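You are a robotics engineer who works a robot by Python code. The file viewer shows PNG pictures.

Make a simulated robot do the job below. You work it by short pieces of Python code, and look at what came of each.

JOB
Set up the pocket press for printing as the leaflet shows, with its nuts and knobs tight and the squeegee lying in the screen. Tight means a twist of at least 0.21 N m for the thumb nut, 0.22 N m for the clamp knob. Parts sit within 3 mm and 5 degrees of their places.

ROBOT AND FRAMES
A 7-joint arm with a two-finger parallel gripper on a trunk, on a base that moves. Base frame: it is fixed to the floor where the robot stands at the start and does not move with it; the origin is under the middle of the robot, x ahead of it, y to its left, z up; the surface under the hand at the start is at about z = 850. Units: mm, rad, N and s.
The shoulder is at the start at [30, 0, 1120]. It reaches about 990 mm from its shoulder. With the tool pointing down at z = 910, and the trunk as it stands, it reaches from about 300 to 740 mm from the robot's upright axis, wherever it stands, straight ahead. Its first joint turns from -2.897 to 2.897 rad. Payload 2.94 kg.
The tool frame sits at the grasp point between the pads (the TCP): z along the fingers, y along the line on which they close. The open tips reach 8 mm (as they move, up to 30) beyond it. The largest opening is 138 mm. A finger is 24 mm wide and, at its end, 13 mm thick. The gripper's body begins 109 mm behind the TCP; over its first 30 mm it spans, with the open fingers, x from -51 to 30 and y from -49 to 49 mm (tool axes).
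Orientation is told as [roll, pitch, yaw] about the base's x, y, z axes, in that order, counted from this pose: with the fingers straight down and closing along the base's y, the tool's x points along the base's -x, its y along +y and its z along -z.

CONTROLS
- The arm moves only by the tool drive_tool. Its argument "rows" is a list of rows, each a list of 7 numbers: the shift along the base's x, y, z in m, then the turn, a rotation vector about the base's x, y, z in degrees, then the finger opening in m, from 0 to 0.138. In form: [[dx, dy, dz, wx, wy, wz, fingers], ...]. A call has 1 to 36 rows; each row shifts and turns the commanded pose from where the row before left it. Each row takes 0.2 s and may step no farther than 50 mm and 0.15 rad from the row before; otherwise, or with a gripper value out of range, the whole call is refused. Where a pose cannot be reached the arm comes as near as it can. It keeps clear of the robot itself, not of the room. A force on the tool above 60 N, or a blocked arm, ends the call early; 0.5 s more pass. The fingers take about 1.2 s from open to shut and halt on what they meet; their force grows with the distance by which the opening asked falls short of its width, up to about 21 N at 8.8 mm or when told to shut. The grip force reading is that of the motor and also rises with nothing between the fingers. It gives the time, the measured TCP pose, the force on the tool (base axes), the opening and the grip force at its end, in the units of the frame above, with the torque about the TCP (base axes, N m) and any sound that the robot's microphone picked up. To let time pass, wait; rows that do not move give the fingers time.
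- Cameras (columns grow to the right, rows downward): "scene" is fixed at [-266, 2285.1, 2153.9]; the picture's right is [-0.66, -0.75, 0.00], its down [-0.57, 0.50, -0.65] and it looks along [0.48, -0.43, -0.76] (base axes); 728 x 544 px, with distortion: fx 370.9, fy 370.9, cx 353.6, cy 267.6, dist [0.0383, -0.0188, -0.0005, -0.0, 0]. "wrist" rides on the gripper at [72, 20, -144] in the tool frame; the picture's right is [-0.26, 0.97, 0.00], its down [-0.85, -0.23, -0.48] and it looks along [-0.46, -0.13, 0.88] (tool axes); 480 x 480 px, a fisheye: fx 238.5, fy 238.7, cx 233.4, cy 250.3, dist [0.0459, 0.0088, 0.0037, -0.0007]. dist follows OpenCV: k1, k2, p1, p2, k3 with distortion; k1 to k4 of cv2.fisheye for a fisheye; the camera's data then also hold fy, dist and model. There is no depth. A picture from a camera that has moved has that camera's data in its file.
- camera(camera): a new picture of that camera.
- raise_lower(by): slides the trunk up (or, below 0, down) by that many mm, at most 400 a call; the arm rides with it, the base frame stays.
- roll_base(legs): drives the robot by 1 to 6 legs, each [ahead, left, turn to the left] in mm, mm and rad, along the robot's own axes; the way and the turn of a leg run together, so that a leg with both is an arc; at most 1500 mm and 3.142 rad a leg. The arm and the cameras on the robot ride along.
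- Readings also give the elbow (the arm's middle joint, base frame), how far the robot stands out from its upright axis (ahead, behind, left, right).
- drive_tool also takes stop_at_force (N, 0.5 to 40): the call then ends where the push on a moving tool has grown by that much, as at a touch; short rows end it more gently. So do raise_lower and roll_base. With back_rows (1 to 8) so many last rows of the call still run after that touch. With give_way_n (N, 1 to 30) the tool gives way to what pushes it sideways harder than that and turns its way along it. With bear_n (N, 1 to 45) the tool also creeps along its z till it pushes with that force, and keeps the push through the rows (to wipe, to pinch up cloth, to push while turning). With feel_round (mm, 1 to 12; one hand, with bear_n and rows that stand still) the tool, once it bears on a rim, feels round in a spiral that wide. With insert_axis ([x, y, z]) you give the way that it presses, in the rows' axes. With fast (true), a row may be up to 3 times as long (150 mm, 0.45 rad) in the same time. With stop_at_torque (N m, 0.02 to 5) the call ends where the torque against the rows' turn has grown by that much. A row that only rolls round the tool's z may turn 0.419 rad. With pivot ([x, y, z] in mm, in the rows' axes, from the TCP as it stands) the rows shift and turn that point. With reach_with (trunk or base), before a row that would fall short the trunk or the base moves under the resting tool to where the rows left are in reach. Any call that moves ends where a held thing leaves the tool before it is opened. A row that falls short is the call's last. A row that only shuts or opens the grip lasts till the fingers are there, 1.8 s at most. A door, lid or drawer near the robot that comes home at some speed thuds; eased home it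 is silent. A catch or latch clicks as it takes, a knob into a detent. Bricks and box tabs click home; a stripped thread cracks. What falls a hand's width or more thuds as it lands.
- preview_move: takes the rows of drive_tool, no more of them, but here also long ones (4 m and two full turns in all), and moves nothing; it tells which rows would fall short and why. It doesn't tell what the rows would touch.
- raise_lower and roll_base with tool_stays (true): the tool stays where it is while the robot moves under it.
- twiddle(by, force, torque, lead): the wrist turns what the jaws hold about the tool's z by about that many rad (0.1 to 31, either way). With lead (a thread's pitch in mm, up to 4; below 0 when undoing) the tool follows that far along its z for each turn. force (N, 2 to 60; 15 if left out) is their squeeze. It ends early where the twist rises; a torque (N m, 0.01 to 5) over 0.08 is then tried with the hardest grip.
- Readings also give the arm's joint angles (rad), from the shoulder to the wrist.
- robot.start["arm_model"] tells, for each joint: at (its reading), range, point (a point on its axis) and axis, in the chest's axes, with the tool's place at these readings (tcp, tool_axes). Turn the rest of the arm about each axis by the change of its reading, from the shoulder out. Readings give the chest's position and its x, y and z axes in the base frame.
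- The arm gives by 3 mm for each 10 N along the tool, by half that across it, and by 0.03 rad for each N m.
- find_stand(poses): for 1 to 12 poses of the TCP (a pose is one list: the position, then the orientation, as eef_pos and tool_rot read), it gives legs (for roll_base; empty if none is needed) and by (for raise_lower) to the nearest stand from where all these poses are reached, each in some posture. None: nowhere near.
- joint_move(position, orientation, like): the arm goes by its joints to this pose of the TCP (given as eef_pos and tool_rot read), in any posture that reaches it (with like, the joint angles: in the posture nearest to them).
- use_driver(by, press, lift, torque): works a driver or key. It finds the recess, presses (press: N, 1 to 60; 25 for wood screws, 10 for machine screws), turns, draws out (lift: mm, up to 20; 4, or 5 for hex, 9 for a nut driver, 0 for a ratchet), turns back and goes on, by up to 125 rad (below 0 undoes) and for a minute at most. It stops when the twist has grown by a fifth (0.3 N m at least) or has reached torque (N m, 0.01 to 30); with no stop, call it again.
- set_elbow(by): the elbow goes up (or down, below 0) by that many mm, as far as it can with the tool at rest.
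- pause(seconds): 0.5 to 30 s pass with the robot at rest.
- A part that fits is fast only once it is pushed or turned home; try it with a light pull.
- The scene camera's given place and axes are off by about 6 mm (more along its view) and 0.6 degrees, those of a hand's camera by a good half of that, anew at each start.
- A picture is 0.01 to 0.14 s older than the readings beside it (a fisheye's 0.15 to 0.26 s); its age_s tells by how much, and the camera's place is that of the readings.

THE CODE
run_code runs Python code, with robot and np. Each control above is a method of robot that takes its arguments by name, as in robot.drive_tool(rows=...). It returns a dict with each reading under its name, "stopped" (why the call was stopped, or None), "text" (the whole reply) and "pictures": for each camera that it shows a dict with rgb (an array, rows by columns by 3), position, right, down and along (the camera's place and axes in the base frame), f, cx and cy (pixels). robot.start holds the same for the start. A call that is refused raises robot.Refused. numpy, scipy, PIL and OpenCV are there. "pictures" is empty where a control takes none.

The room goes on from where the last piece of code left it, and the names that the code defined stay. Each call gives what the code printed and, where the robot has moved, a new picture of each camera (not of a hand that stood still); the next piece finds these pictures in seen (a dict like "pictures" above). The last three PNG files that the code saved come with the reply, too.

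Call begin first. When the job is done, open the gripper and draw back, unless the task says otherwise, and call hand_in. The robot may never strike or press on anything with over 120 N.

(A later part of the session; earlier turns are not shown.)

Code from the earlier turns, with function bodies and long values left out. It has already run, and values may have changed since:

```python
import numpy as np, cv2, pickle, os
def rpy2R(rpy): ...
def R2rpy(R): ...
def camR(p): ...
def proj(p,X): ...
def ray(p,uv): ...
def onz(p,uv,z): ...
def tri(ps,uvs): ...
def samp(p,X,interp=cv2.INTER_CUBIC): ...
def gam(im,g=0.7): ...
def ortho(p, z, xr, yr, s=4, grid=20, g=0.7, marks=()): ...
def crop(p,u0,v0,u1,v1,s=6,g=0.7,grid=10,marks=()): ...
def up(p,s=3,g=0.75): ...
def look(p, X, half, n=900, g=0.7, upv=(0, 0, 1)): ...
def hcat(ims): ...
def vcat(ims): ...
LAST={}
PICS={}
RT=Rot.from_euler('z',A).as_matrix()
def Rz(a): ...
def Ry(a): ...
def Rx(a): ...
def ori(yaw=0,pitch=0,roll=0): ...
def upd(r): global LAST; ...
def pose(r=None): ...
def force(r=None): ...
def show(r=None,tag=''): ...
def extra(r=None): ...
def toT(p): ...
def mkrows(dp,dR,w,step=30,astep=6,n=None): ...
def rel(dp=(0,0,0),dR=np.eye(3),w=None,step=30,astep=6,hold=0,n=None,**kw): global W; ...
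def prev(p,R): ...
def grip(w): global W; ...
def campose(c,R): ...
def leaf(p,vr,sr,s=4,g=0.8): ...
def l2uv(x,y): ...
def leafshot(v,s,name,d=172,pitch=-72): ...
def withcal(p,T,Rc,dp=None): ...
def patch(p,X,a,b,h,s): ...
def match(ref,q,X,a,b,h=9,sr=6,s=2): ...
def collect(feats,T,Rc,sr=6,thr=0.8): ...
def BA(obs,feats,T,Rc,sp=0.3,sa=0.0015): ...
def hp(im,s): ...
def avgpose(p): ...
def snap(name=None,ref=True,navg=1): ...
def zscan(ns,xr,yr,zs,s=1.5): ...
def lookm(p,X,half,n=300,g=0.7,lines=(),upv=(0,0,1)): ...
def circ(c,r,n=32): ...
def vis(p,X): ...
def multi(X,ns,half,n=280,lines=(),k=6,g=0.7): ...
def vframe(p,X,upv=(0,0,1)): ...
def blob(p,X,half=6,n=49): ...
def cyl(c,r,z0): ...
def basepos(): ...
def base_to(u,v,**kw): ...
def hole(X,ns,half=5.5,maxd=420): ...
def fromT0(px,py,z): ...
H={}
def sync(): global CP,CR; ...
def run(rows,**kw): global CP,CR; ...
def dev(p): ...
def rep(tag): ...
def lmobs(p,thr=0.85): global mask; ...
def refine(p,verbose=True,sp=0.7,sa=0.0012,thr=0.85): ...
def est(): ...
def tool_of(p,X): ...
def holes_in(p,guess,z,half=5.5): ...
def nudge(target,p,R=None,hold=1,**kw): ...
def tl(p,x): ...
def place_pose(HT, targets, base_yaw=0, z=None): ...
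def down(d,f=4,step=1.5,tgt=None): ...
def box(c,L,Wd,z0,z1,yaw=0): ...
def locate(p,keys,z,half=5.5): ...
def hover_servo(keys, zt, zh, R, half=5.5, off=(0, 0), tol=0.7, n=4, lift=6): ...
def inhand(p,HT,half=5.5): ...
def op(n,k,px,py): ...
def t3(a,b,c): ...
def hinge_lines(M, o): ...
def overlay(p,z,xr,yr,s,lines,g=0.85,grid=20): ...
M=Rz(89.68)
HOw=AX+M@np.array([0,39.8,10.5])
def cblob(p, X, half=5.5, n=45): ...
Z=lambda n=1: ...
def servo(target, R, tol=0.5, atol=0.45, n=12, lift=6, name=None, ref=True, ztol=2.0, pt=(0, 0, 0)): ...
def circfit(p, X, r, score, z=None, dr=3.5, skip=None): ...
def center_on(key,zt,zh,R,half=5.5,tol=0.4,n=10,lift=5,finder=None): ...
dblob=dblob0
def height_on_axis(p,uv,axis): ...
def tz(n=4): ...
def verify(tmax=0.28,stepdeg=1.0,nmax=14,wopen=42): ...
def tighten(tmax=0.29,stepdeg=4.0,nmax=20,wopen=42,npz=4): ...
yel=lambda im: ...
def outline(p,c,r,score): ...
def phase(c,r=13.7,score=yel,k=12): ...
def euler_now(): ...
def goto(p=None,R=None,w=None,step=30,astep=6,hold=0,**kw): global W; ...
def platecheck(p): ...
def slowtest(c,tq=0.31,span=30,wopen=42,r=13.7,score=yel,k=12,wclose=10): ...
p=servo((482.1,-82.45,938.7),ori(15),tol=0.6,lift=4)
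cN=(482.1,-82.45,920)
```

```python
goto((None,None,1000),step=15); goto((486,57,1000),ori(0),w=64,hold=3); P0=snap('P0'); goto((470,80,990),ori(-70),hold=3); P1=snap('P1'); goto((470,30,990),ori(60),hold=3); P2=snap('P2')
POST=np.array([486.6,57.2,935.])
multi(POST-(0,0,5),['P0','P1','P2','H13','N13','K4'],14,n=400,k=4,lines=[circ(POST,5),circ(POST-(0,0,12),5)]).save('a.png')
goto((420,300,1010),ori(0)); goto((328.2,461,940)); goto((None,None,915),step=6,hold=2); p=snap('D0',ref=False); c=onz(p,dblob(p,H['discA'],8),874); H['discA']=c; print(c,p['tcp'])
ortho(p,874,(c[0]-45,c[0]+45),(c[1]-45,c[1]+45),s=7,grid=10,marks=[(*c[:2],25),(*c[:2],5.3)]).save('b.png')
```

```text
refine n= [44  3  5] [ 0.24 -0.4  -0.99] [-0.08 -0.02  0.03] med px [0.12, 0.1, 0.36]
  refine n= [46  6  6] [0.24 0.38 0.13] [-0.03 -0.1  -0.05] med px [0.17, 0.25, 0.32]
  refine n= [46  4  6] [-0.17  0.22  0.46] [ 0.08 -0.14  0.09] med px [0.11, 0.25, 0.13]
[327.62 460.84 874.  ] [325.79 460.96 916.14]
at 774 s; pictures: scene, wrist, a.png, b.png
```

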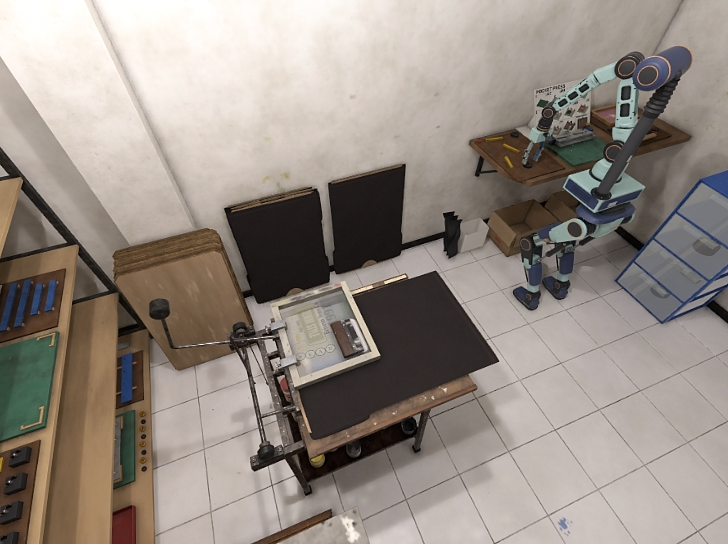

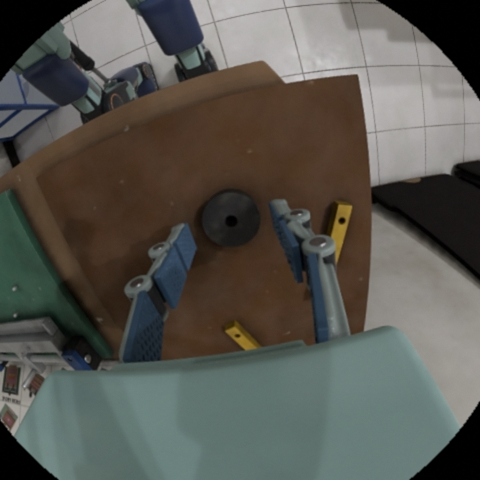

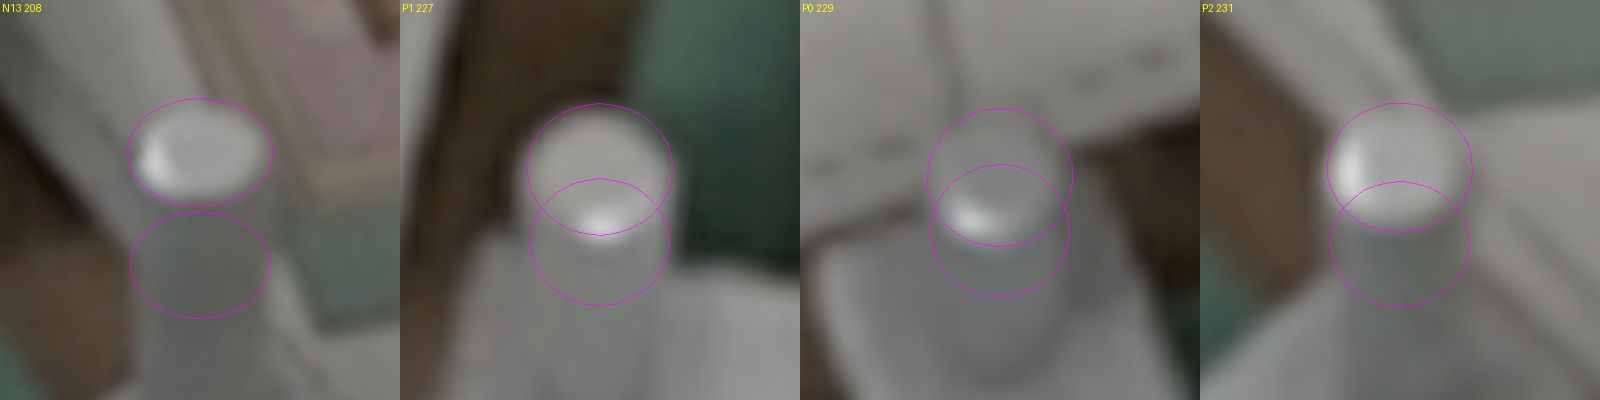

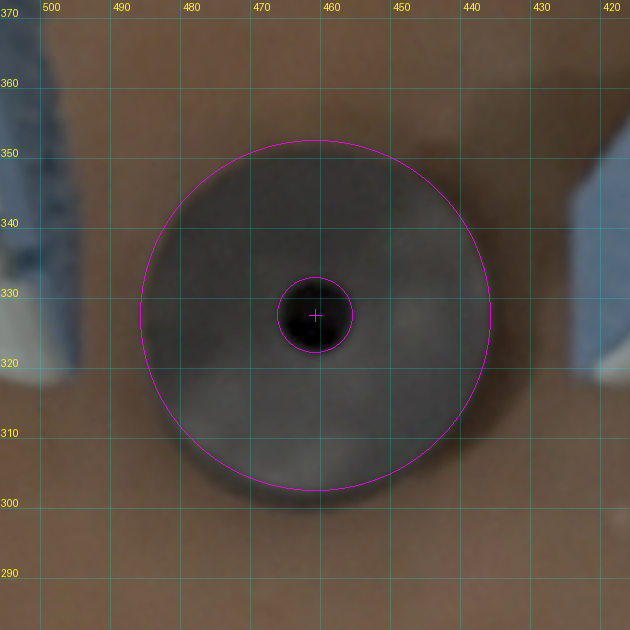

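```python
POST=np.array([486.6,57.3,934.5])
r=nudge((c[0],c[1],894),p,step=5,stop_at_force=4); assert not r['stopped']
p,c=center_on('discA',874,893,ori(0),half=8,tol=0.8)
grip(38); show(); p=snap('D1',ref=False); c=onz(p,dblob(p,H['discA'],8),874); DT=tool_of(p,c); print(DT)
rel((0,0,15),step=5); goto((400,350,1015),step=20,hold=1); show(); p=est(); print(inhand(p,[DT],8))
zb=DT[2]+14
c,R=place_pose([DT],[POST],0,POST[2]+4+zb); print(c)
goto((c[0]-20,c[1],1015),R); goto(c+(0,0,12),R); goto(c,R,step=6,hold=2)
p=servo(c,R,tol=0.45,name='D2',pt=DT+(0,0,14)); print(inhand(p,[DT],8))
r,p=down(12,f=3,step=1,tgt=c); print('disc bottom',p['tcp'][2]-zb)
if not r['stopped']: r,p=down(38,f=5,step=2,tgt=c); print('disc bottom',p['tcp'][2]-zb)
show()
```

```text
centre 1.4,-0.6,0.3 | -0.3,-0.3,1.3
 t 777.3 pos [328.6 460.2 894.2] rpy [ 0.  -0.1  0.1] F [-0.4 -0.7 -0.2] T [-0.    0.01  0.01] w 48.6 gf 20.6 stop None
   | mean force: [-0.09, -0.22, 0.23]
   | joints allow a turn about the tool's z of: [3.491, -4.363]
[-0.45  0.25 20.37]
 t 780.6 pos [ 398.1  350.6 1014.6] rpy [ 0.  -0.1  0.1] F [ 0.  -0.1 -2.1] T [-0.01 -0.01 -0.04] w 48.6 gf 21.0 stop None
   | joints allow a turn about the tool's z of: [2.967, -4.189]
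[array([-2.22, -0.24, 20.37])]
[486.15  57.05 972.87]
  refine n= [36  3  4] [ 0.79 -0.36 -0.8 ] [-0.03  0.01  0.07] med px [0.11, 0.1, 0.29]
  servo 0.6,-0.6 | 0.0,0.7 | 0.5,0.6 | 0.4,0.8 | 0.5,-0.9 | -0.5,-0.4 | 0.1,-0.7 | -0.1,-0.8 | 0.2,-2.0 | -0.1,0.1  final [-0.11  0.09 -0.17] ang [0.05 0.13 0.19]
[array([-2.28, -0.2 , 20.38])]
down 12 -> tcp [486.06  58.01 961.54] lat err [ 0.09 -0.96] F [ 0.5   1.56 -1.8 ]  []
disc bottom 927.1713207684859
down 38 -> tcp [485.92  57.02 930.59] lat err [0.23 0.03] F [0.34 0.23 0.  ] STOP []
disc bottom 896.2210000853778
 t 803.6 pos [486.8  56.6 930.2] rpy [-0.1 -0.2 -0.2] F [0.3 0.2 0. ] T [-0.01 -0.04  0.02] w 48.6 gf 21.5 stop stopped in row 18: the force on the tool changed by as much as was asked; the commanded pose now lies on the row's line, as far along as the tool got
   | joints allow a turn about the tool's z of: [4.189, -3.142]
   | stopped in row 18: the force on the tool changed by as much as was asked; the commanded pose now lies on the row's line, as far along as the tool got
at 804 s; pictures: scene, wrist
```

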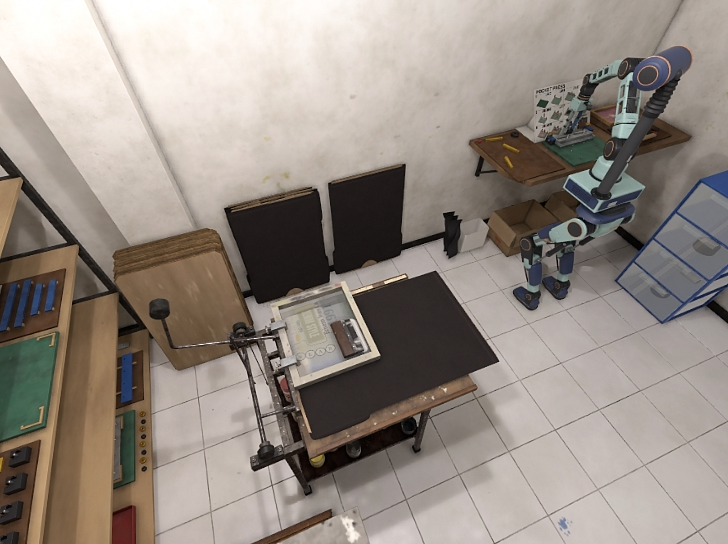

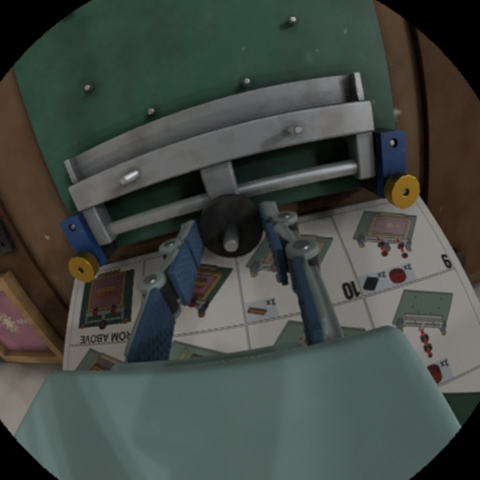

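```python
grip(64); goto((None,None,1010),step=12,hold=2); p=snap('D3')
hcat([ortho(PICS['T4'],0,(500,900),(600,1200),s=1.2,grid=50),ortho(PICS['T4'],850,(600,760),(330,630),s=3,grid=20)]).save('a.png')
goto((480,330,1010)); goto((590,335,990),ori(0,-8),hold=3); p=snap('D4')
ortho(p,874,(540,740),(220,420),s=4,grid=20,marks=[(*H['discB'][:2],25)]).save('b.png')
sc=toT(robot.camera(camera='scene')['pictures']['scene']); crop(sc,490,55,600,150,s=9,grid=0).save('c.png')
```

```text
refine n= [43  3  5] [0.64 0.12 0.52] [-0.02 -0.01  0.  ] med px [0.11, 0.09, 0.34]
  refine n= [43  1  0] [ 0.41  0.93 -0.57] [-0.07 -0.01 -0.01] med px [0.12, 0.4]
at 810 s; pictures: scene, wrist, a.png, b.png, c.png
```

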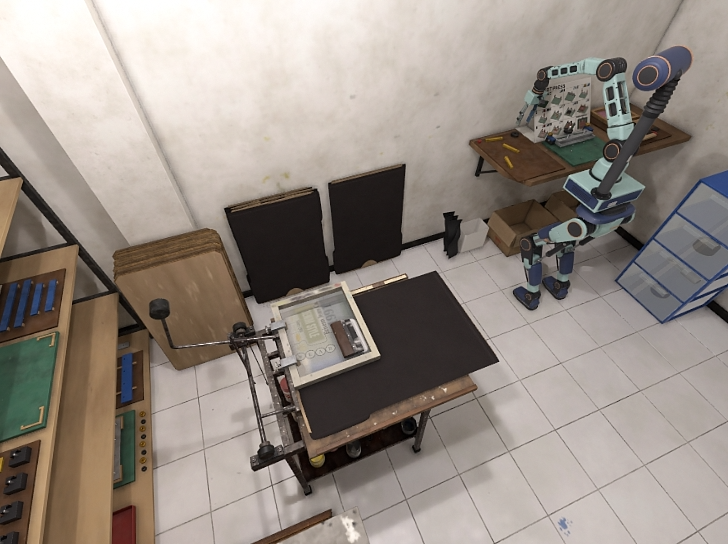

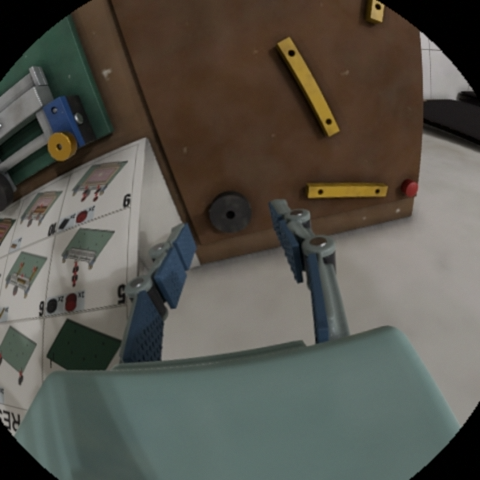

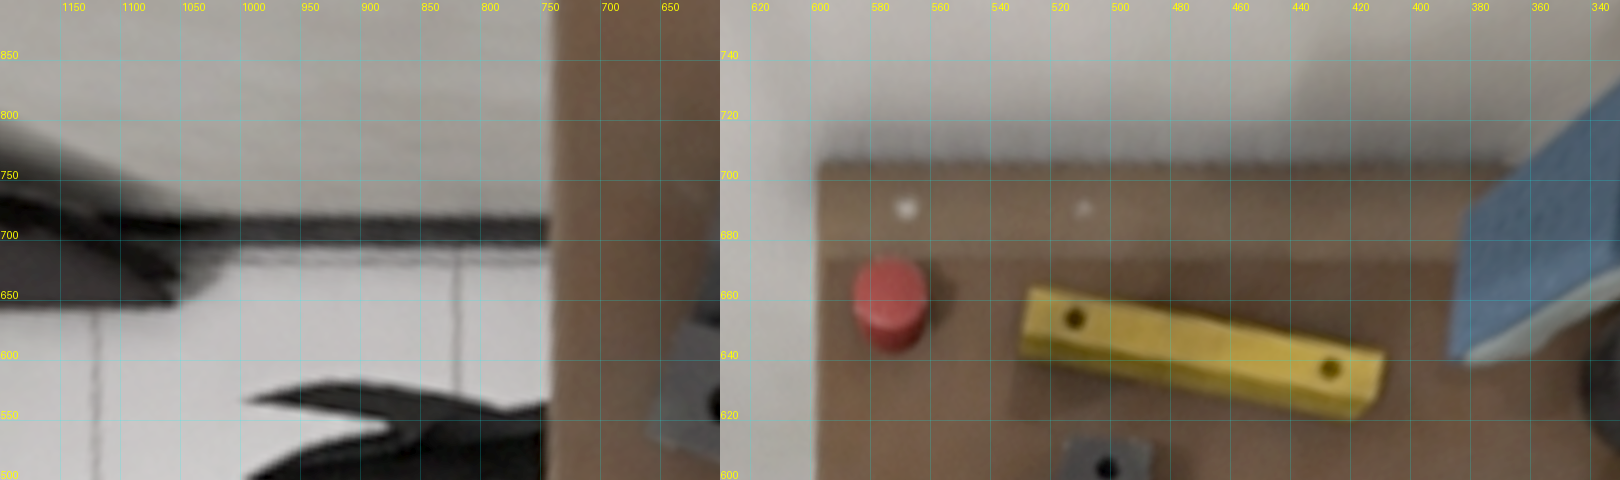

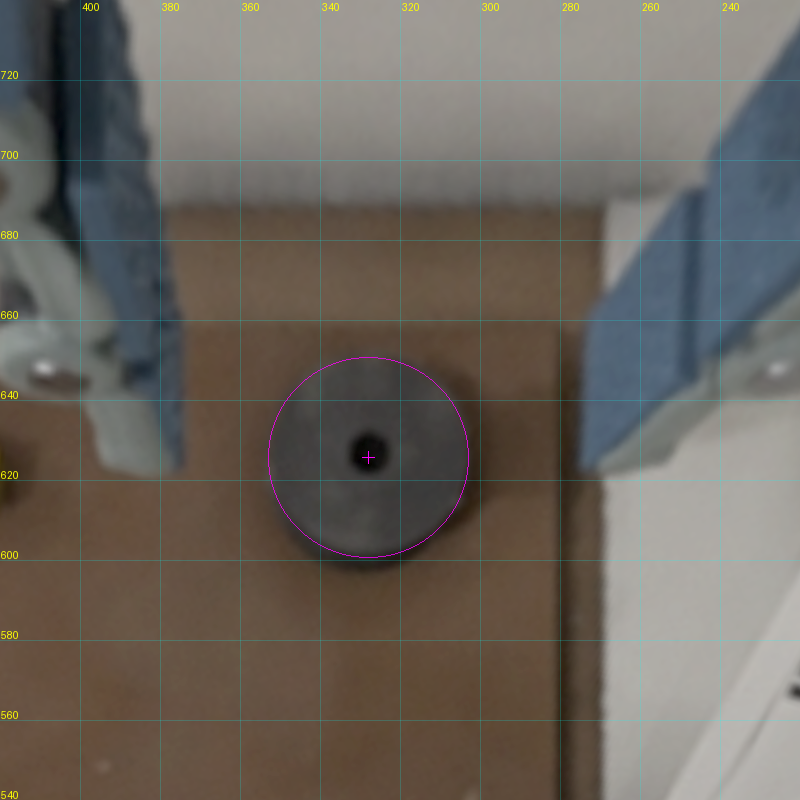

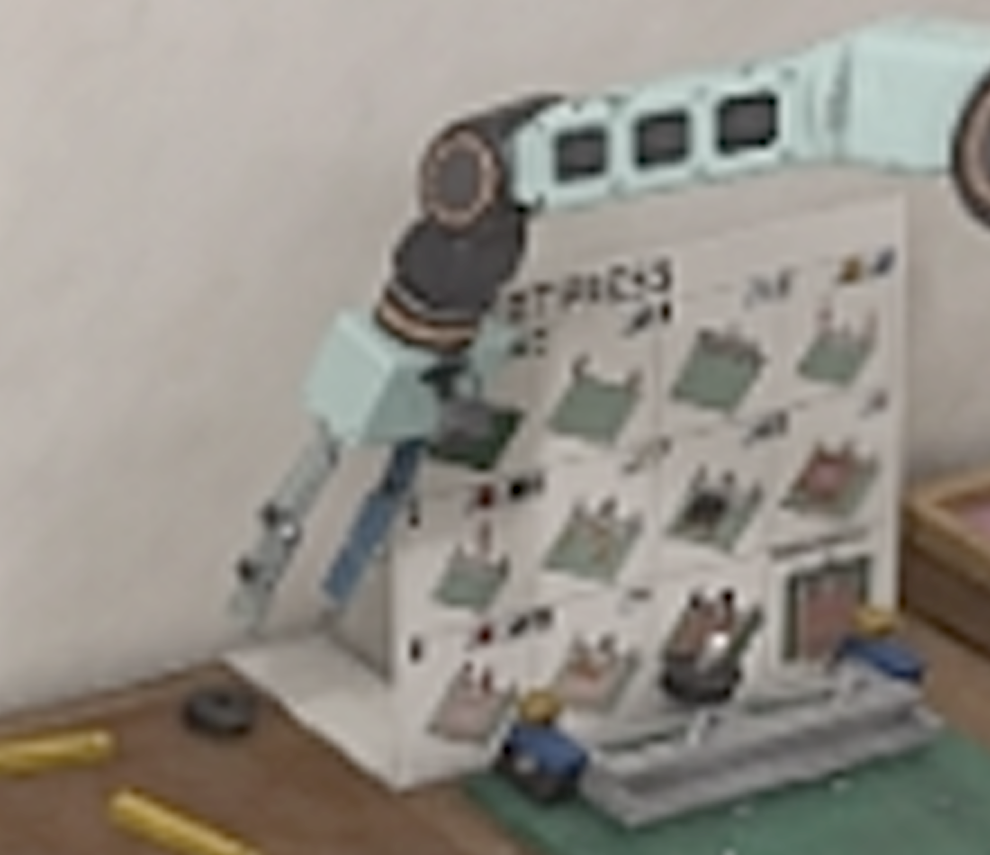

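```python
r=goto((626,329,950),ori(0),w=62,step=8,stop_at_force=4); show(); assert not r['stopped']
r=goto((None,None,916),step=6,stop_at_force=4); rel(hold=1); assert not r['stopped']
p=snap('D5',ref=False); c=onz(p,dblob(p,H['discB'],8),874); H['discB']=c; print(c,p['tcp'])
r=nudge((c[0],c[1],894),p,step=5,stop_at_force=4); assert not r['stopped']
p,c=center_on('discB',874,893,ori(0),half=8,tol=0.8)
grip(38); show(); p=snap('D6',ref=False); c=onz(p,dblob(p,H['discB'],8),874); DT=tool_of(p,c); print(DT)
rel((0,0,15),step=5); goto((590,335,960),step=15); goto((450,320,1015),step=20,hold=1); show()
zb=DT[2]+14
c,R=place_pose([DT],[POST],0,POST[2]+4+zb); print(c)
goto((c[0]-20,c[1],1015),R); goto(c+(0,0,12),R); goto(c,R,step=6,hold=2)
p=servo(c,R,tol=0.5,name='D7',pt=DT+(0,0,14)); print(inhand(p,[DT],8))
r,p=down(12,f=3,step=1,tgt=c); print('disc bottom',p['tcp'][2]-zb)
if not r['stopped']: r,p=down(25,f=5,step=2,tgt=c); print('disc bottom',p['tcp'][2]-zb)
show()
```

```text
t 812.9 pos [624.6 328.7 949.1] rpy [0.1 0.1 0.3] F [-0.5  1.1 -1.2] T [ 0.01  0.01 -0.01] w 62.1 gf 0.1 stop None
   | joints allow a turn about the tool's z of: [3.316, -3.491]
[627.   326.84 874.  ] [624.32 329.01 916.43]
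  centre 0.0,1.0,1.8 | 1.3,-0.6,-1.4 | 0.7,-1.2,-0.6
 t 819.9 pos [627.8 328.2 891.7] rpy [-0.1  0.  -0.4] F [-0.3 -0.4  1. ] T [0.04 0.   0.01] w 48.9 gf 20.5 stop None
   | mean force: [-0.3, -0.35, 0.39]
   | joints allow a turn about the tool's z of: [3.316, -3.491]
[ 0.44  0.41 18.5 ]
 t 824.5 pos [ 449.6  317.7 1014.4] rpy [ 0.   0.  -0.4] F [ 0.2  0.3 -2.8] T [ 0.    0.   -0.01] w 48.9 gf 20.3 stop None
   | joints allow a turn about the tool's z of: [3.142, -3.84]
[487.04  56.89 971.  ]
  refine n= [35  3  4] [ 0.61 -0.56 -1.19] [0.03 0.06 0.03] med px [0.13, 0.14, 0.38]
  servo 0.4,0.2  final [0.35 0.24 0.07] ang [ 0.17  0.01 -0.13]
[array([ 0.09,  0.05, 18.5 ])]
down 12 -> tcp [485.99  56.14 967.79] lat err [1.05 0.75] F [-0.26  0.44  0.5 ] STOP []
disc bottom 935.2908370048049
 t 830.5 pos [485.8  56.  967.2] rpy [-0.2 -0.1  0.1] F [-0.3  0.4  0.5] T [ 0.02 -0.02 -0.01] w 48.9 gf 21.3 stop stopped in row 6: the force on the tool changed by as much as was asked; the commanded pose now lies on the row's line, as far along as the tool got
   | joints allow a turn about the tool's z of: [4.014, -3.142]
   | stopped in row 6: the force on the tool changed by as much as was asked; the commanded pose now lies on the row's line, as far along as the tool got
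at 830 s; pictures: scene, wrist
```

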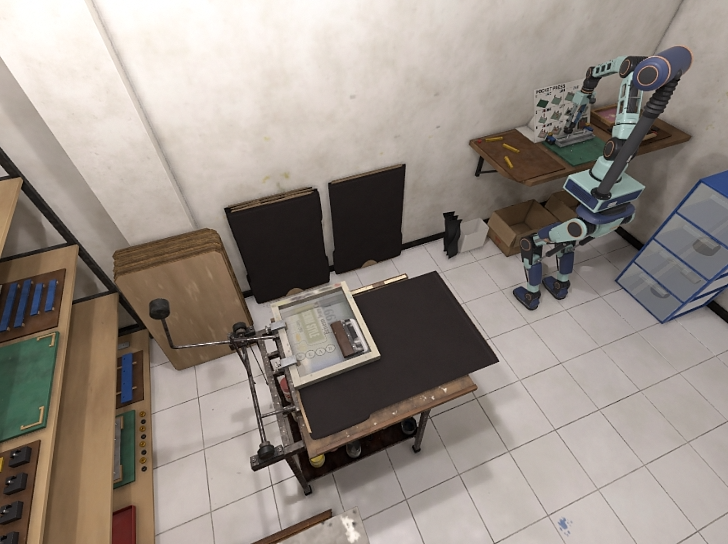

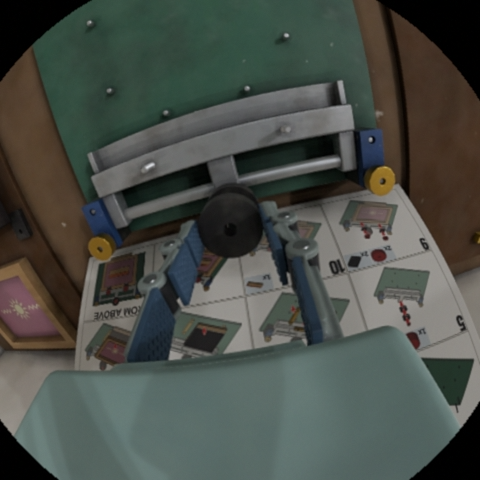

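```python
def insert(c,R,pt,zb,first=10,f=3,tries=4,tol=0.45,entry=None):
    # c: hover pose; returns when the first 'first' mm went down without a stop
    for k in range(tries):
        p=servo(c,R,tol=tol,pt=pt,lift=5)
        r,p=down(first,f=f,step=1.5,tgt=c); print('  bottom at',round(p['tcp'][2]-zb,1))
        if not r['stopped']: return True,p
        rel((0,0,c[2]-p['tcp'][2]+2),step=3,hold=1)
    return False,p
rel((0,0,5),step=2,hold=1); c[2]=POST[2]+3.5+zb
ok,p=insert(c,R,DT+(0,0,14),zb)
if ok: r,p=down(25,f=5,step=2,tgt=c); print('disc bottom',p['tcp'][2]-zb)
show()
```

```text
refine n= [35  3  4] [ 0.81  0.86 -1.08] [0.04 0.01 0.08] med px [0.12, 0.13, 0.29]
  servo 0.6,-0.2 | -0.0,-1.4 | 0.3,0.5 | -0.1,0.4  final [-0.1   0.45 -1.03] ang [ 0.17  0.04 -0.13]
down 10 -> tcp [487.71  56.71 962.71] lat err [-0.67  0.19] F [-0.49  0.46 -1.5 ]  []
  bottom at 930.2
down 25 -> tcp [486.95  56.95 942.9 ] lat err [ 0.09 -0.06] F [ 0.73  0.05 -1.6 ] STOP []
disc bottom 910.3966933309052
 t 840.0 pos [487.9  57.5 942.2] rpy [-0.1 -0.1 -0.4] F [ 0.7  0.1 -1.6] T [ 0.04 -0.07  0.01] w 48.9 gf 21.4 stop stopped in row 12: the force on the tool changed by as much as was asked; the commanded pose now lies on the row's line, as far along as the tool got
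   | joints allow a turn about the tool's z of: [4.189, -3.142]
   | stopped in row 12: the force on the tool changed by as much as was asked; the commanded pose now lies on the row's line, as far along as the tool got
at 840 s; pictures: scene, wrist
```

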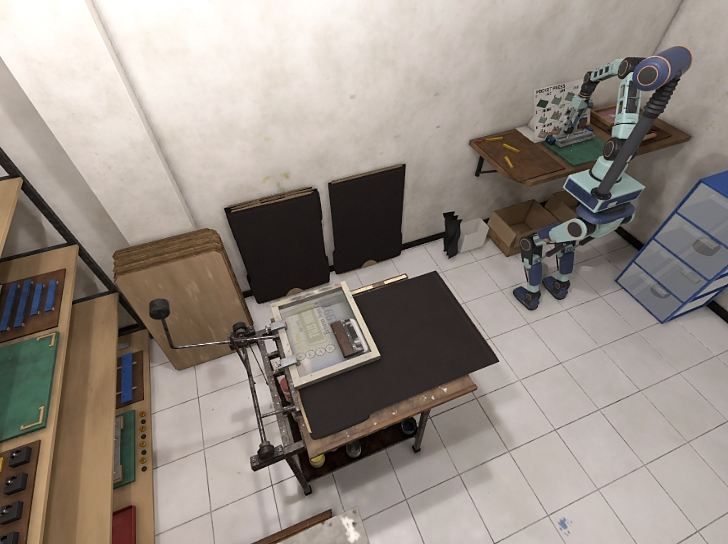

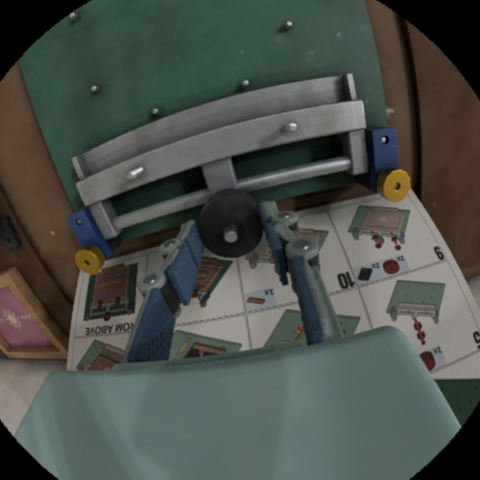

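```python
grip(64); goto((None,None,1010),step=12,hold=2); p=snap('D8')
goto((450,300,1020),w=40); base_to(-15,385); sync()
goto((600,560,960),ori(0,-20),hold=3); snap('R0',ref=False); goto((640,573,935),ori(0,-8),step=10,hold=3,stop_at_force=5); snap('R1',ref=False); show()
red=lambda im:2*im[...,0]-im[...,1]-im[...,2]
RN=['R0','R1','T4','T5']; X=np.array([645,573,874.])
def topfit(ns,X,r,score,zs):
    best=[]
    for z in zs:
        cs=np.array([circfit(PICS[n],onz(PICS[n],proj(PICS[n],X),z),r,score)[0] for n in ns]); best.append((cs[:,:2].std(0).sum(),z,cs.mean(0)))
    return best
redtop=lambda im:im[...,0]
for b in topfit(RN,X,11,redtop,np.arange(870,882,2.)): print(b)
multi(X-(0,0,6),RN,22,n=400,k=4,lines=[circ(X,11),circ(X-(0,0,14),11)]).save('a.png')
```

```text
refine n= [47  3  5] [ 0.72  1.01 -1.23] [ 0.04 -0.05  0.04] med px [0.12, 0.11, 0.25]
 t 846.0 pos [ 476.6  383.1 1020. ] rpy [-0.1 -0.1 -0.4] F [-0.  -0.5  0.1] T [ 0.01 -0.03  0.02] w 40.7 gf 0.2 stop None
base (array([-13.06, 385.05]), 0.0)
 t 851.0 pos [639.7 573.3 934.9] rpy [-0.1 -7.9 -0.1] F [-0.7  0.5 -0.4] T [ 0.   -0.01  0.04] w 40.7 gf 0.1 stop None
   | mean force: [-0.05, -0.16, -0.01]
   | joints allow a turn about the tool's z of: [3.142, -3.84]
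(np.float64(1.0822950108496858), np.float64(870.0), array([649.29, 572.24, 870.  ]))
(np.float64(0.9410148641100528), np.float64(872.0), array([647.93, 572.3 , 872.  ]))
(np.float64(1.022197688180068), np.float64(874.0), array([646.71, 572.4 , 874.  ]))
(np.float64(1.1161957239653284), np.float64(876.0), array([645.37, 572.5 , 876.  ]))
(np.float64(1.3809905331256846), np.float64(878.0), array([644.04, 572.59, 878.  ]))
(np.float64(1.6325990702798), np.float64(880.0), array([642.8 , 572.63, 880.  ]))
at 851 s; pictures: scene, wrist, a.png
```

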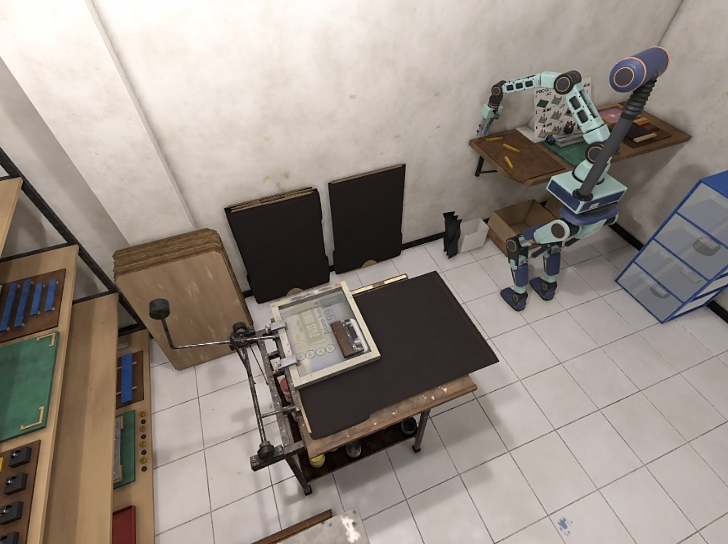

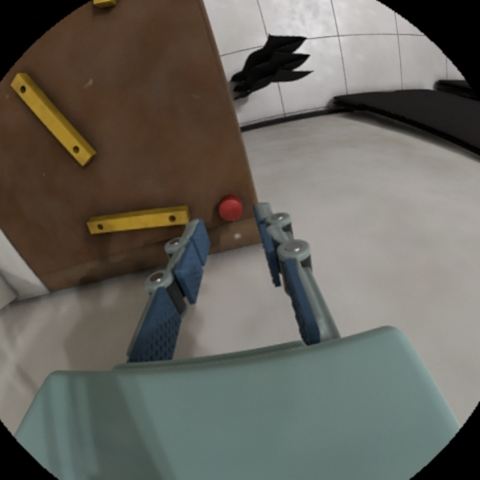

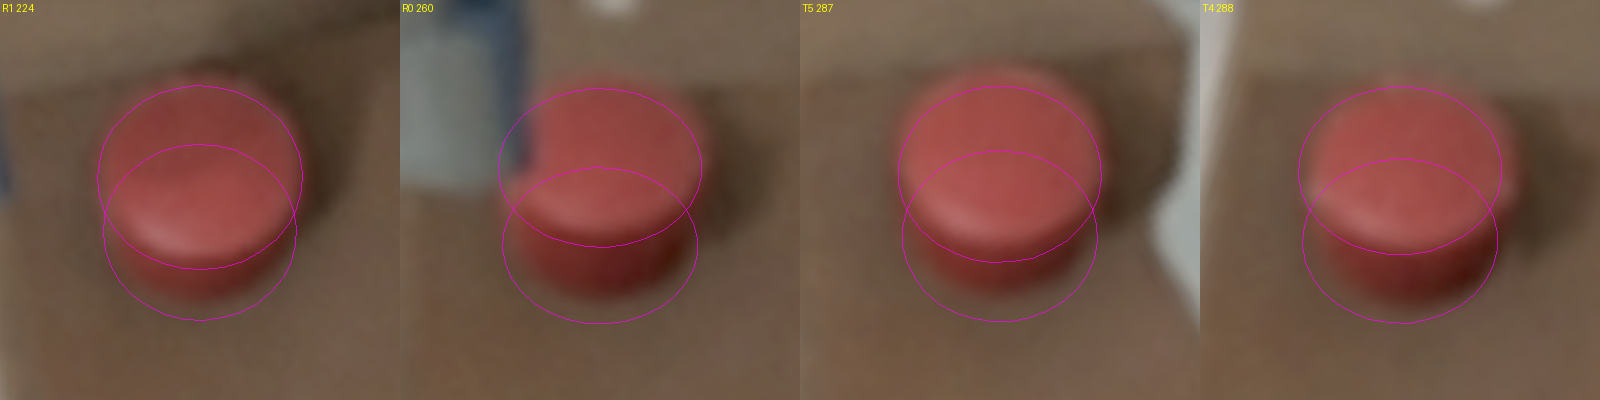

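```python
p=PICS['R1']; c,rr=circfit(p,(647.6,572.4,872.5),11,redtop); print(c,rr)
R8=ori(0,-8)
r=nudge((c[0]-3.7,c[1],912),p,R8,step=5,stop_at_force=4,w=36); assert not r['stopped']
p=est(); c,rr=circfit(p,c,11,redtop); print(c,rr,p['tcp'])
r=nudge((c[0]-3.7,c[1],893.3),p,step=4,stop_at_force=4); show(); assert not r['stopped']
p=snap('R2',ref=False); c,rr=circfit(p,c,11,redtop); print(c,rr,p['tcp'])
grip(10); show(); p=snap('R3',ref=False); c,rr=circfit(p,c,11,redtop); print(c,rr,p['tcp'])
hcat([lookm(PICS[n],c-(0,0,5),22,700,lines=[circ(c,11),circ(c-(0,0,12.5),11)]) for n in('R2','R3')]).save('a.png')
```

```text
[646.96 572.63 872.5 ] 10.962712626007802
[647.72 573.42 872.5 ] 10.898814669946647 [644.15 574.52 912.46]
 t 853.8 pos [644.1 574.2 893.3] rpy [-0.1 -7.9 -0.1] F [0.6 0.3 0.4] T [ 0.    0.   -0.01] w 36.5 gf 0.0 stop None
   | joints allow a turn about the tool's z of: [3.142, -3.84]
[647.79 572.42 872.5 ] 11.002204352662128 [644.38 573.62 893.43]
 t 854.6 pos [644.1 574.1 893.7] rpy [ 0.  -8.1  0.2] F [0.8 0.2 1. ] T [ 0.04 -0.01  0.01] w 21.9 gf 20.9 stop None
   | mean force: [-0.19, 0.09, 0.11]
   | joints allow a turn about the tool's z of: [3.142, -3.84]
[647.41 572.95 872.5 ] 10.818522619715763 [643.73 573.07 893.52]
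at 855 s; pictures: scene, wrist, a.png
```

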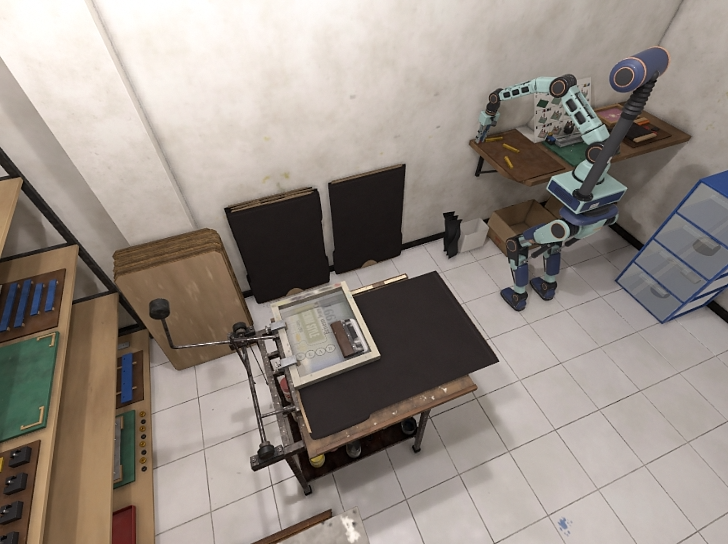

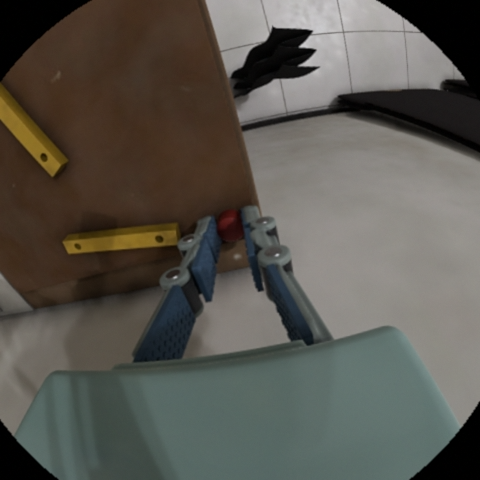

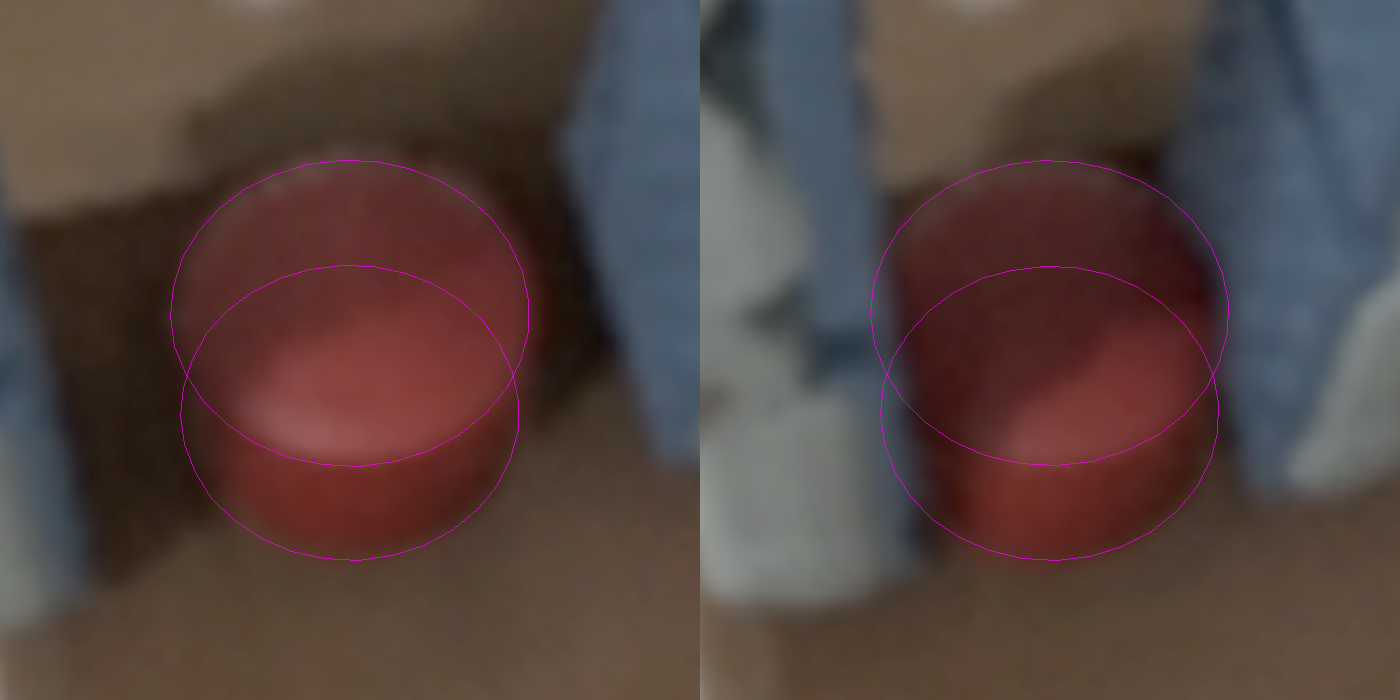

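```python
p=PICS['R3']; CT=tool_of(p,c-(0,0,12.5)); Rg=p['R'].copy(); print(CT)
multi(POST,['D8','D3','P0'],14,n=400,k=3,lines=[circ(POST,5),circ(POST-(0,0,11),5)]).save('a.png')
rel((0,0,15),step=5); goto((600,550,970),step=15); goto((450,320,1015),step=25); 
R=Rg; c=POST+(0,0,3.5)-R@CT; zb=-(R@CT)[2]; print(c,zb)
goto((c[0]-20,c[1],1015),R); goto(c+(0,0,12),R); goto(c,R,step=6,hold=2); show()
p=servo(c,R,tol=0.45,pt=CT,name='R4'); print(tool_of(p,circfit(p,tl(p,CT)+(0,0,12.5),11,redtop)[0]-(0,0,12.5)))
r,p=down(9,f=3,step=1,tgt=c); print('cap bottom',p['tcp'][2]-zb); show()
```

```text
[ 1.12 -0.09 33.7 ]
[482.92  57.42 971.52] 33.52118267913804
 t 864.2 pos [483.   60.2 972. ] rpy [ 0.  -8.1  0.2] F [0.1 0.  0.1] T [-0.02  0.02  0.  ] w 21.9 gf 20.7 stop None
   | mean force: [0.34, -0.4, 0.38]
   | joints allow a turn about the tool's z of: [4.363, -2.967]
  refine n= [41  3  4] [-0.    0.67  0.61] [-0.06  0.03  0.01] med px [0.09, 0.12, 0.27]
  servo 0.4,-3.8 | 0.6,1.5 | -0.9,1.7 | -0.6,-0.1 | -1.5,0.3 | -0.8,-1.0 | 0.7,-0.4 | 0.4,-0.3  final [ 0.36 -0.25  0.2 ] ang [ 0.04 -0.13 -0.02]
[ 2.51  0.31 33.51]
down 9 -> tcp [483.35  57.35 961.97] lat err [-0.43  0.07] F [ 2.26 -0.67 -0.2 ]  []
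cap bottom 928.4527898416171
 t 875.8 pos [485.1  56.6 962.1] rpy [-0.3 -8.6  0.2] F [ 2.3 -0.7 -0.2] T [-0.01 -0.05  0.  ] w 21.9 gf 21.4 stop None
   | joints allow a turn about the tool's z of: [4.363, -2.967]
at 876 s; pictures: scene, wrist, a.png
```

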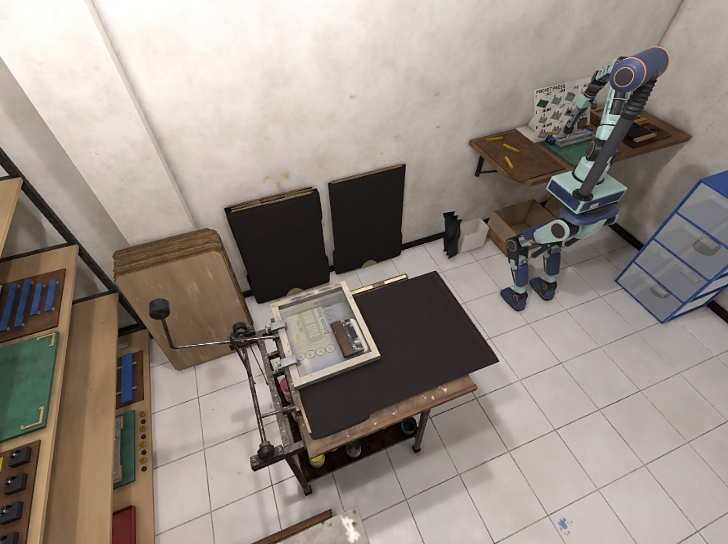

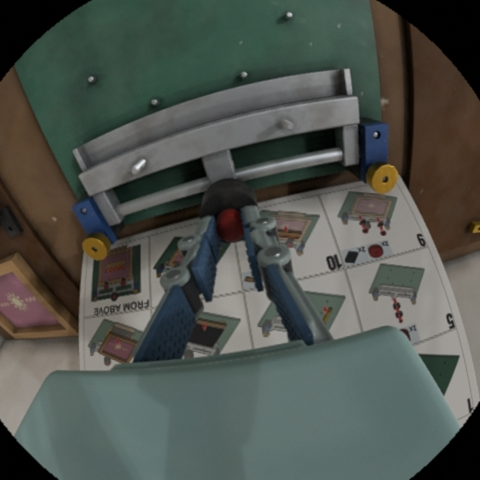

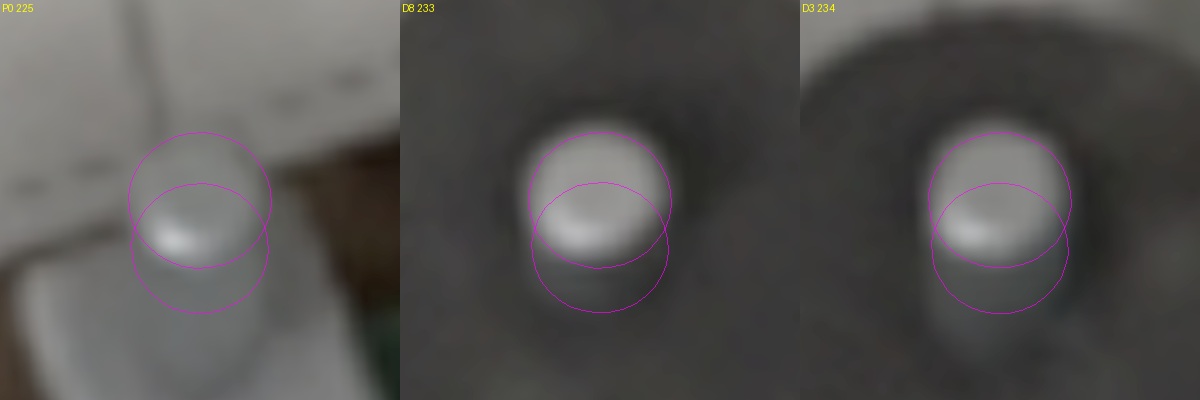

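```python
r,p=down(9,f=6,step=0.8,tgt=c); print('cap bottom',p['tcp'][2]-zb); show()
PICS['R5']=p
HOw2=HOw+(0.1,-0.7,0)
overlay(p,898.7,(370,520),(-120,240),4,hinge_lines(M,HOw2)).save('a.png')
```

```text
down 9 -> tcp [483.29  57.38 958.9 ] lat err [-0.37  0.04] F [1.29 0.26 0.9 ] STOP []
cap bottom 925.3782551292896
 t 878.3 pos [483.9  56.5 958. ] rpy [-0.3 -8.6  0.2] F [1.3 0.3 0.9] T [-0.03 -0.    0.  ] w 21.9 gf 21.6 stop stopped in row 10: the force on the tool changed by as much as was asked; the commanded pose now lies on the row's line, as far along as the tool got
   | joints allow a turn about the tool's z of: [4.363, -2.967]
   | stopped in row 10: the force on the tool changed by as much as was asked; the commanded pose now lies on the row's line, as far along as the tool got
at 878 s; pictures: scene, wrist, a.png
```

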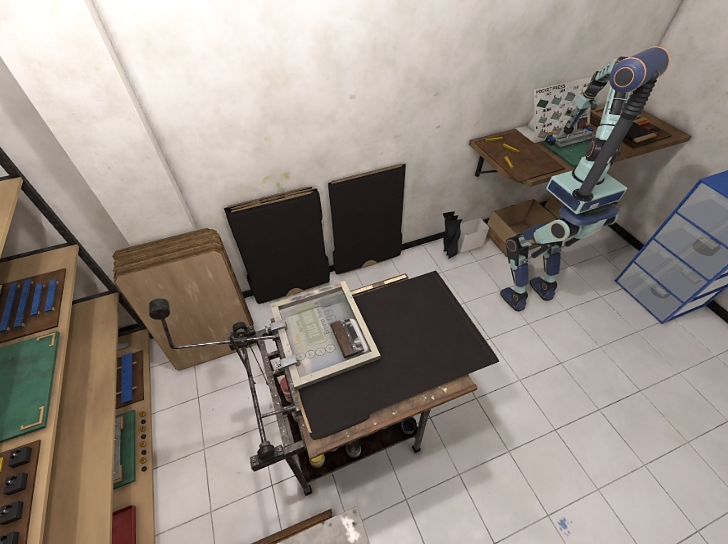

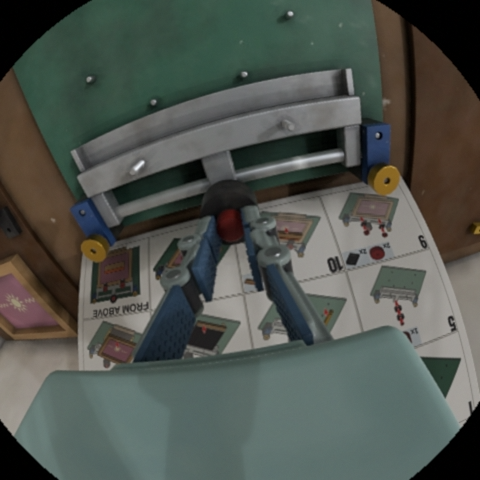

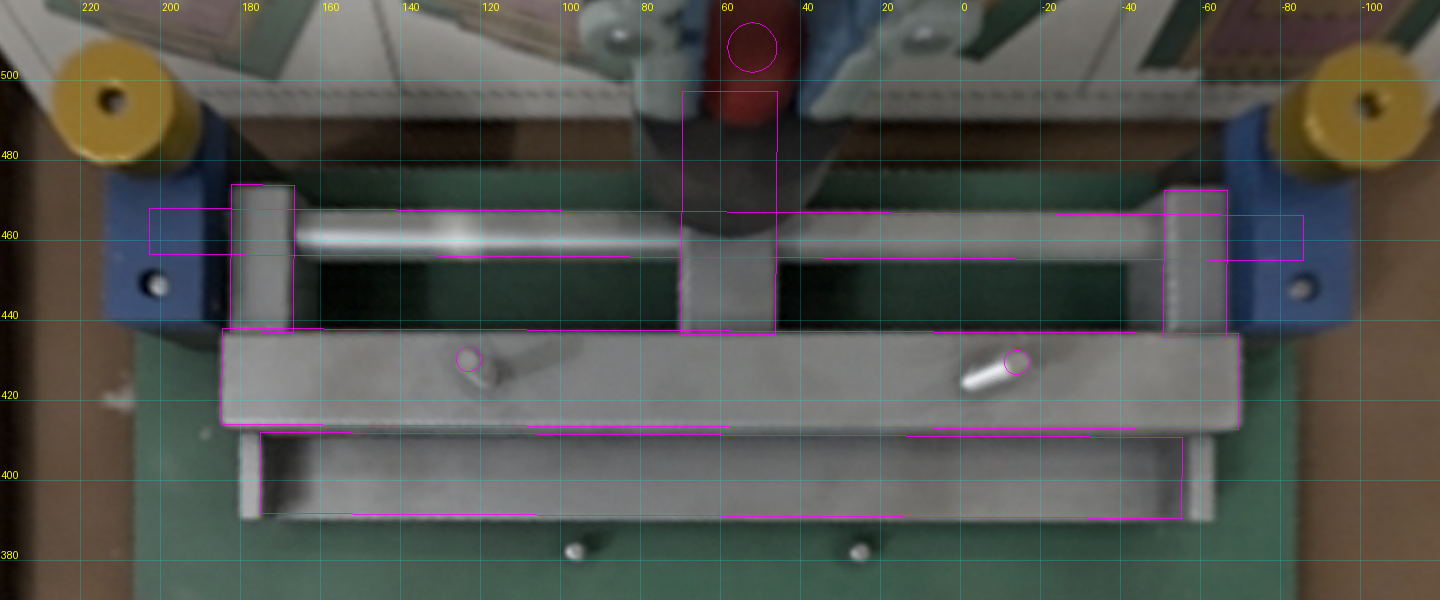

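```python
def fm(): 
    upd(robot.pause(seconds=0.8)); l=[x for x in LAST['text'].split('\n') if x.startswith('mean force')]
    return RT.T@np.array(eval(l[0].split(':')[1])) if l else force()
def zt(): 
    p=refine(snap(ref=False),verbose=False); return p['tcp']
print(fm(),zt())
for i in range(4):
    r=rel((0,0,1),n=1,hold=1); f=fm(); print('up',f,zt()); extra(r)
    if f[2]<-3: break
```

```text
[0.19 0.03 1.07] [483.34  57.41 958.92]
up [ 0.34 -0.35 -0.11] [483.36  57.36 959.87]
   | joints allow a turn about the tool's z of: [4.363, -2.967]
up [-0.24  0.01 -0.03] [483.41  57.37 960.94]
   | joints allow a turn about the tool's z of: [4.363, -2.967]
up [ 0.22 -0.09  0.12] [483.39  57.35 961.85]
   | joints allow a turn about the tool's z of: [4.363, -2.967]
up [ 2.18  0.51 -0.57] [483.05  57.16 962.79]
   | joints allow a turn about the tool's z of: [4.363, -2.967]
at 885 s; pictures: scene, wrist
```

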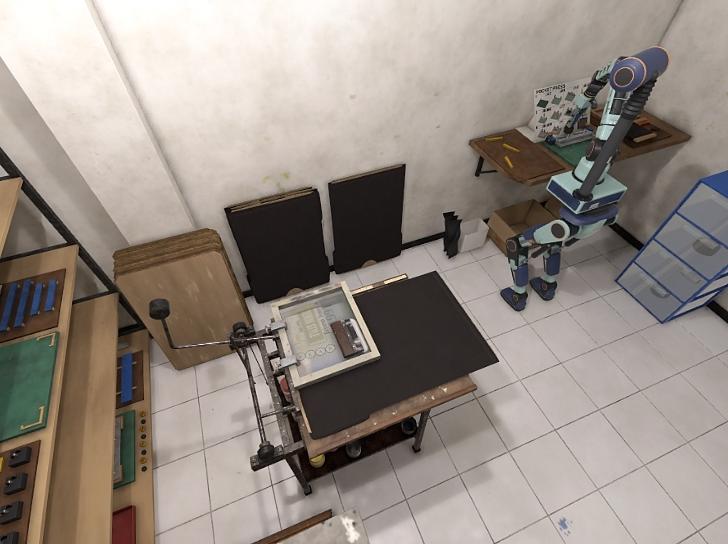

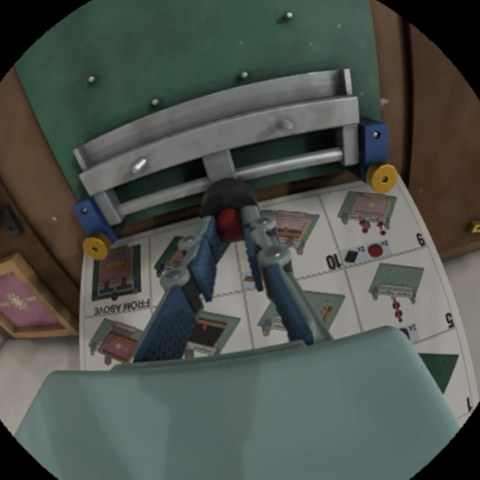

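```python
r=rel((0,0,-6),step=0.8,stop_at_force=3); print(zt(),fm())
for i in range(14):
    r=rel((0,0,-0.7),n=1,hold=1); f0=force(); snd=[l for l in r['text'].split('\n') if 'click' in l or 'sound' in l or 'heard' in l]; f=fm(); print('push',f0,f,zt(),snd)
    if f[2]>15 or snd: break
```

```text
[483.21  57.31 958.89] [0.56 0.11 0.99]
push [ 1.52 -1.26  2.7 ] [ 2.54 -0.79  2.41] [483.03  57.44 958.83] []
push [ 1.51 -0.94  4.1 ] [ 3.02 -0.59  4.18] [482.99  57.57 958.72] []
push [0.91 0.44 3.9 ] [ 1.1  -0.26  4.24] [483.15  57.41 958.67] []
push [ 0.7  -0.17  5.6 ] [ 0.56 -0.19  6.17] [483.19  57.36 958.58] []
push [ 1.64 -1.    8.  ] [ 2.01 -0.58  7.81] [483.02  57.43 958.52] []
push [2.08 0.44 8.4 ] [ 2.01 -0.37  7.66] [483.    57.48 958.51] []
push [1.26 0.35 8.1 ] [ 0.47 -0.14  7.6 ] [483.17  57.37 958.51] []
push [-0.17  0.47 10.2 ] [0.31 0.22 9.68] [483.4   57.36 958.51] ['heard: snap']
at 898 s; pictures: scene, wrist
```

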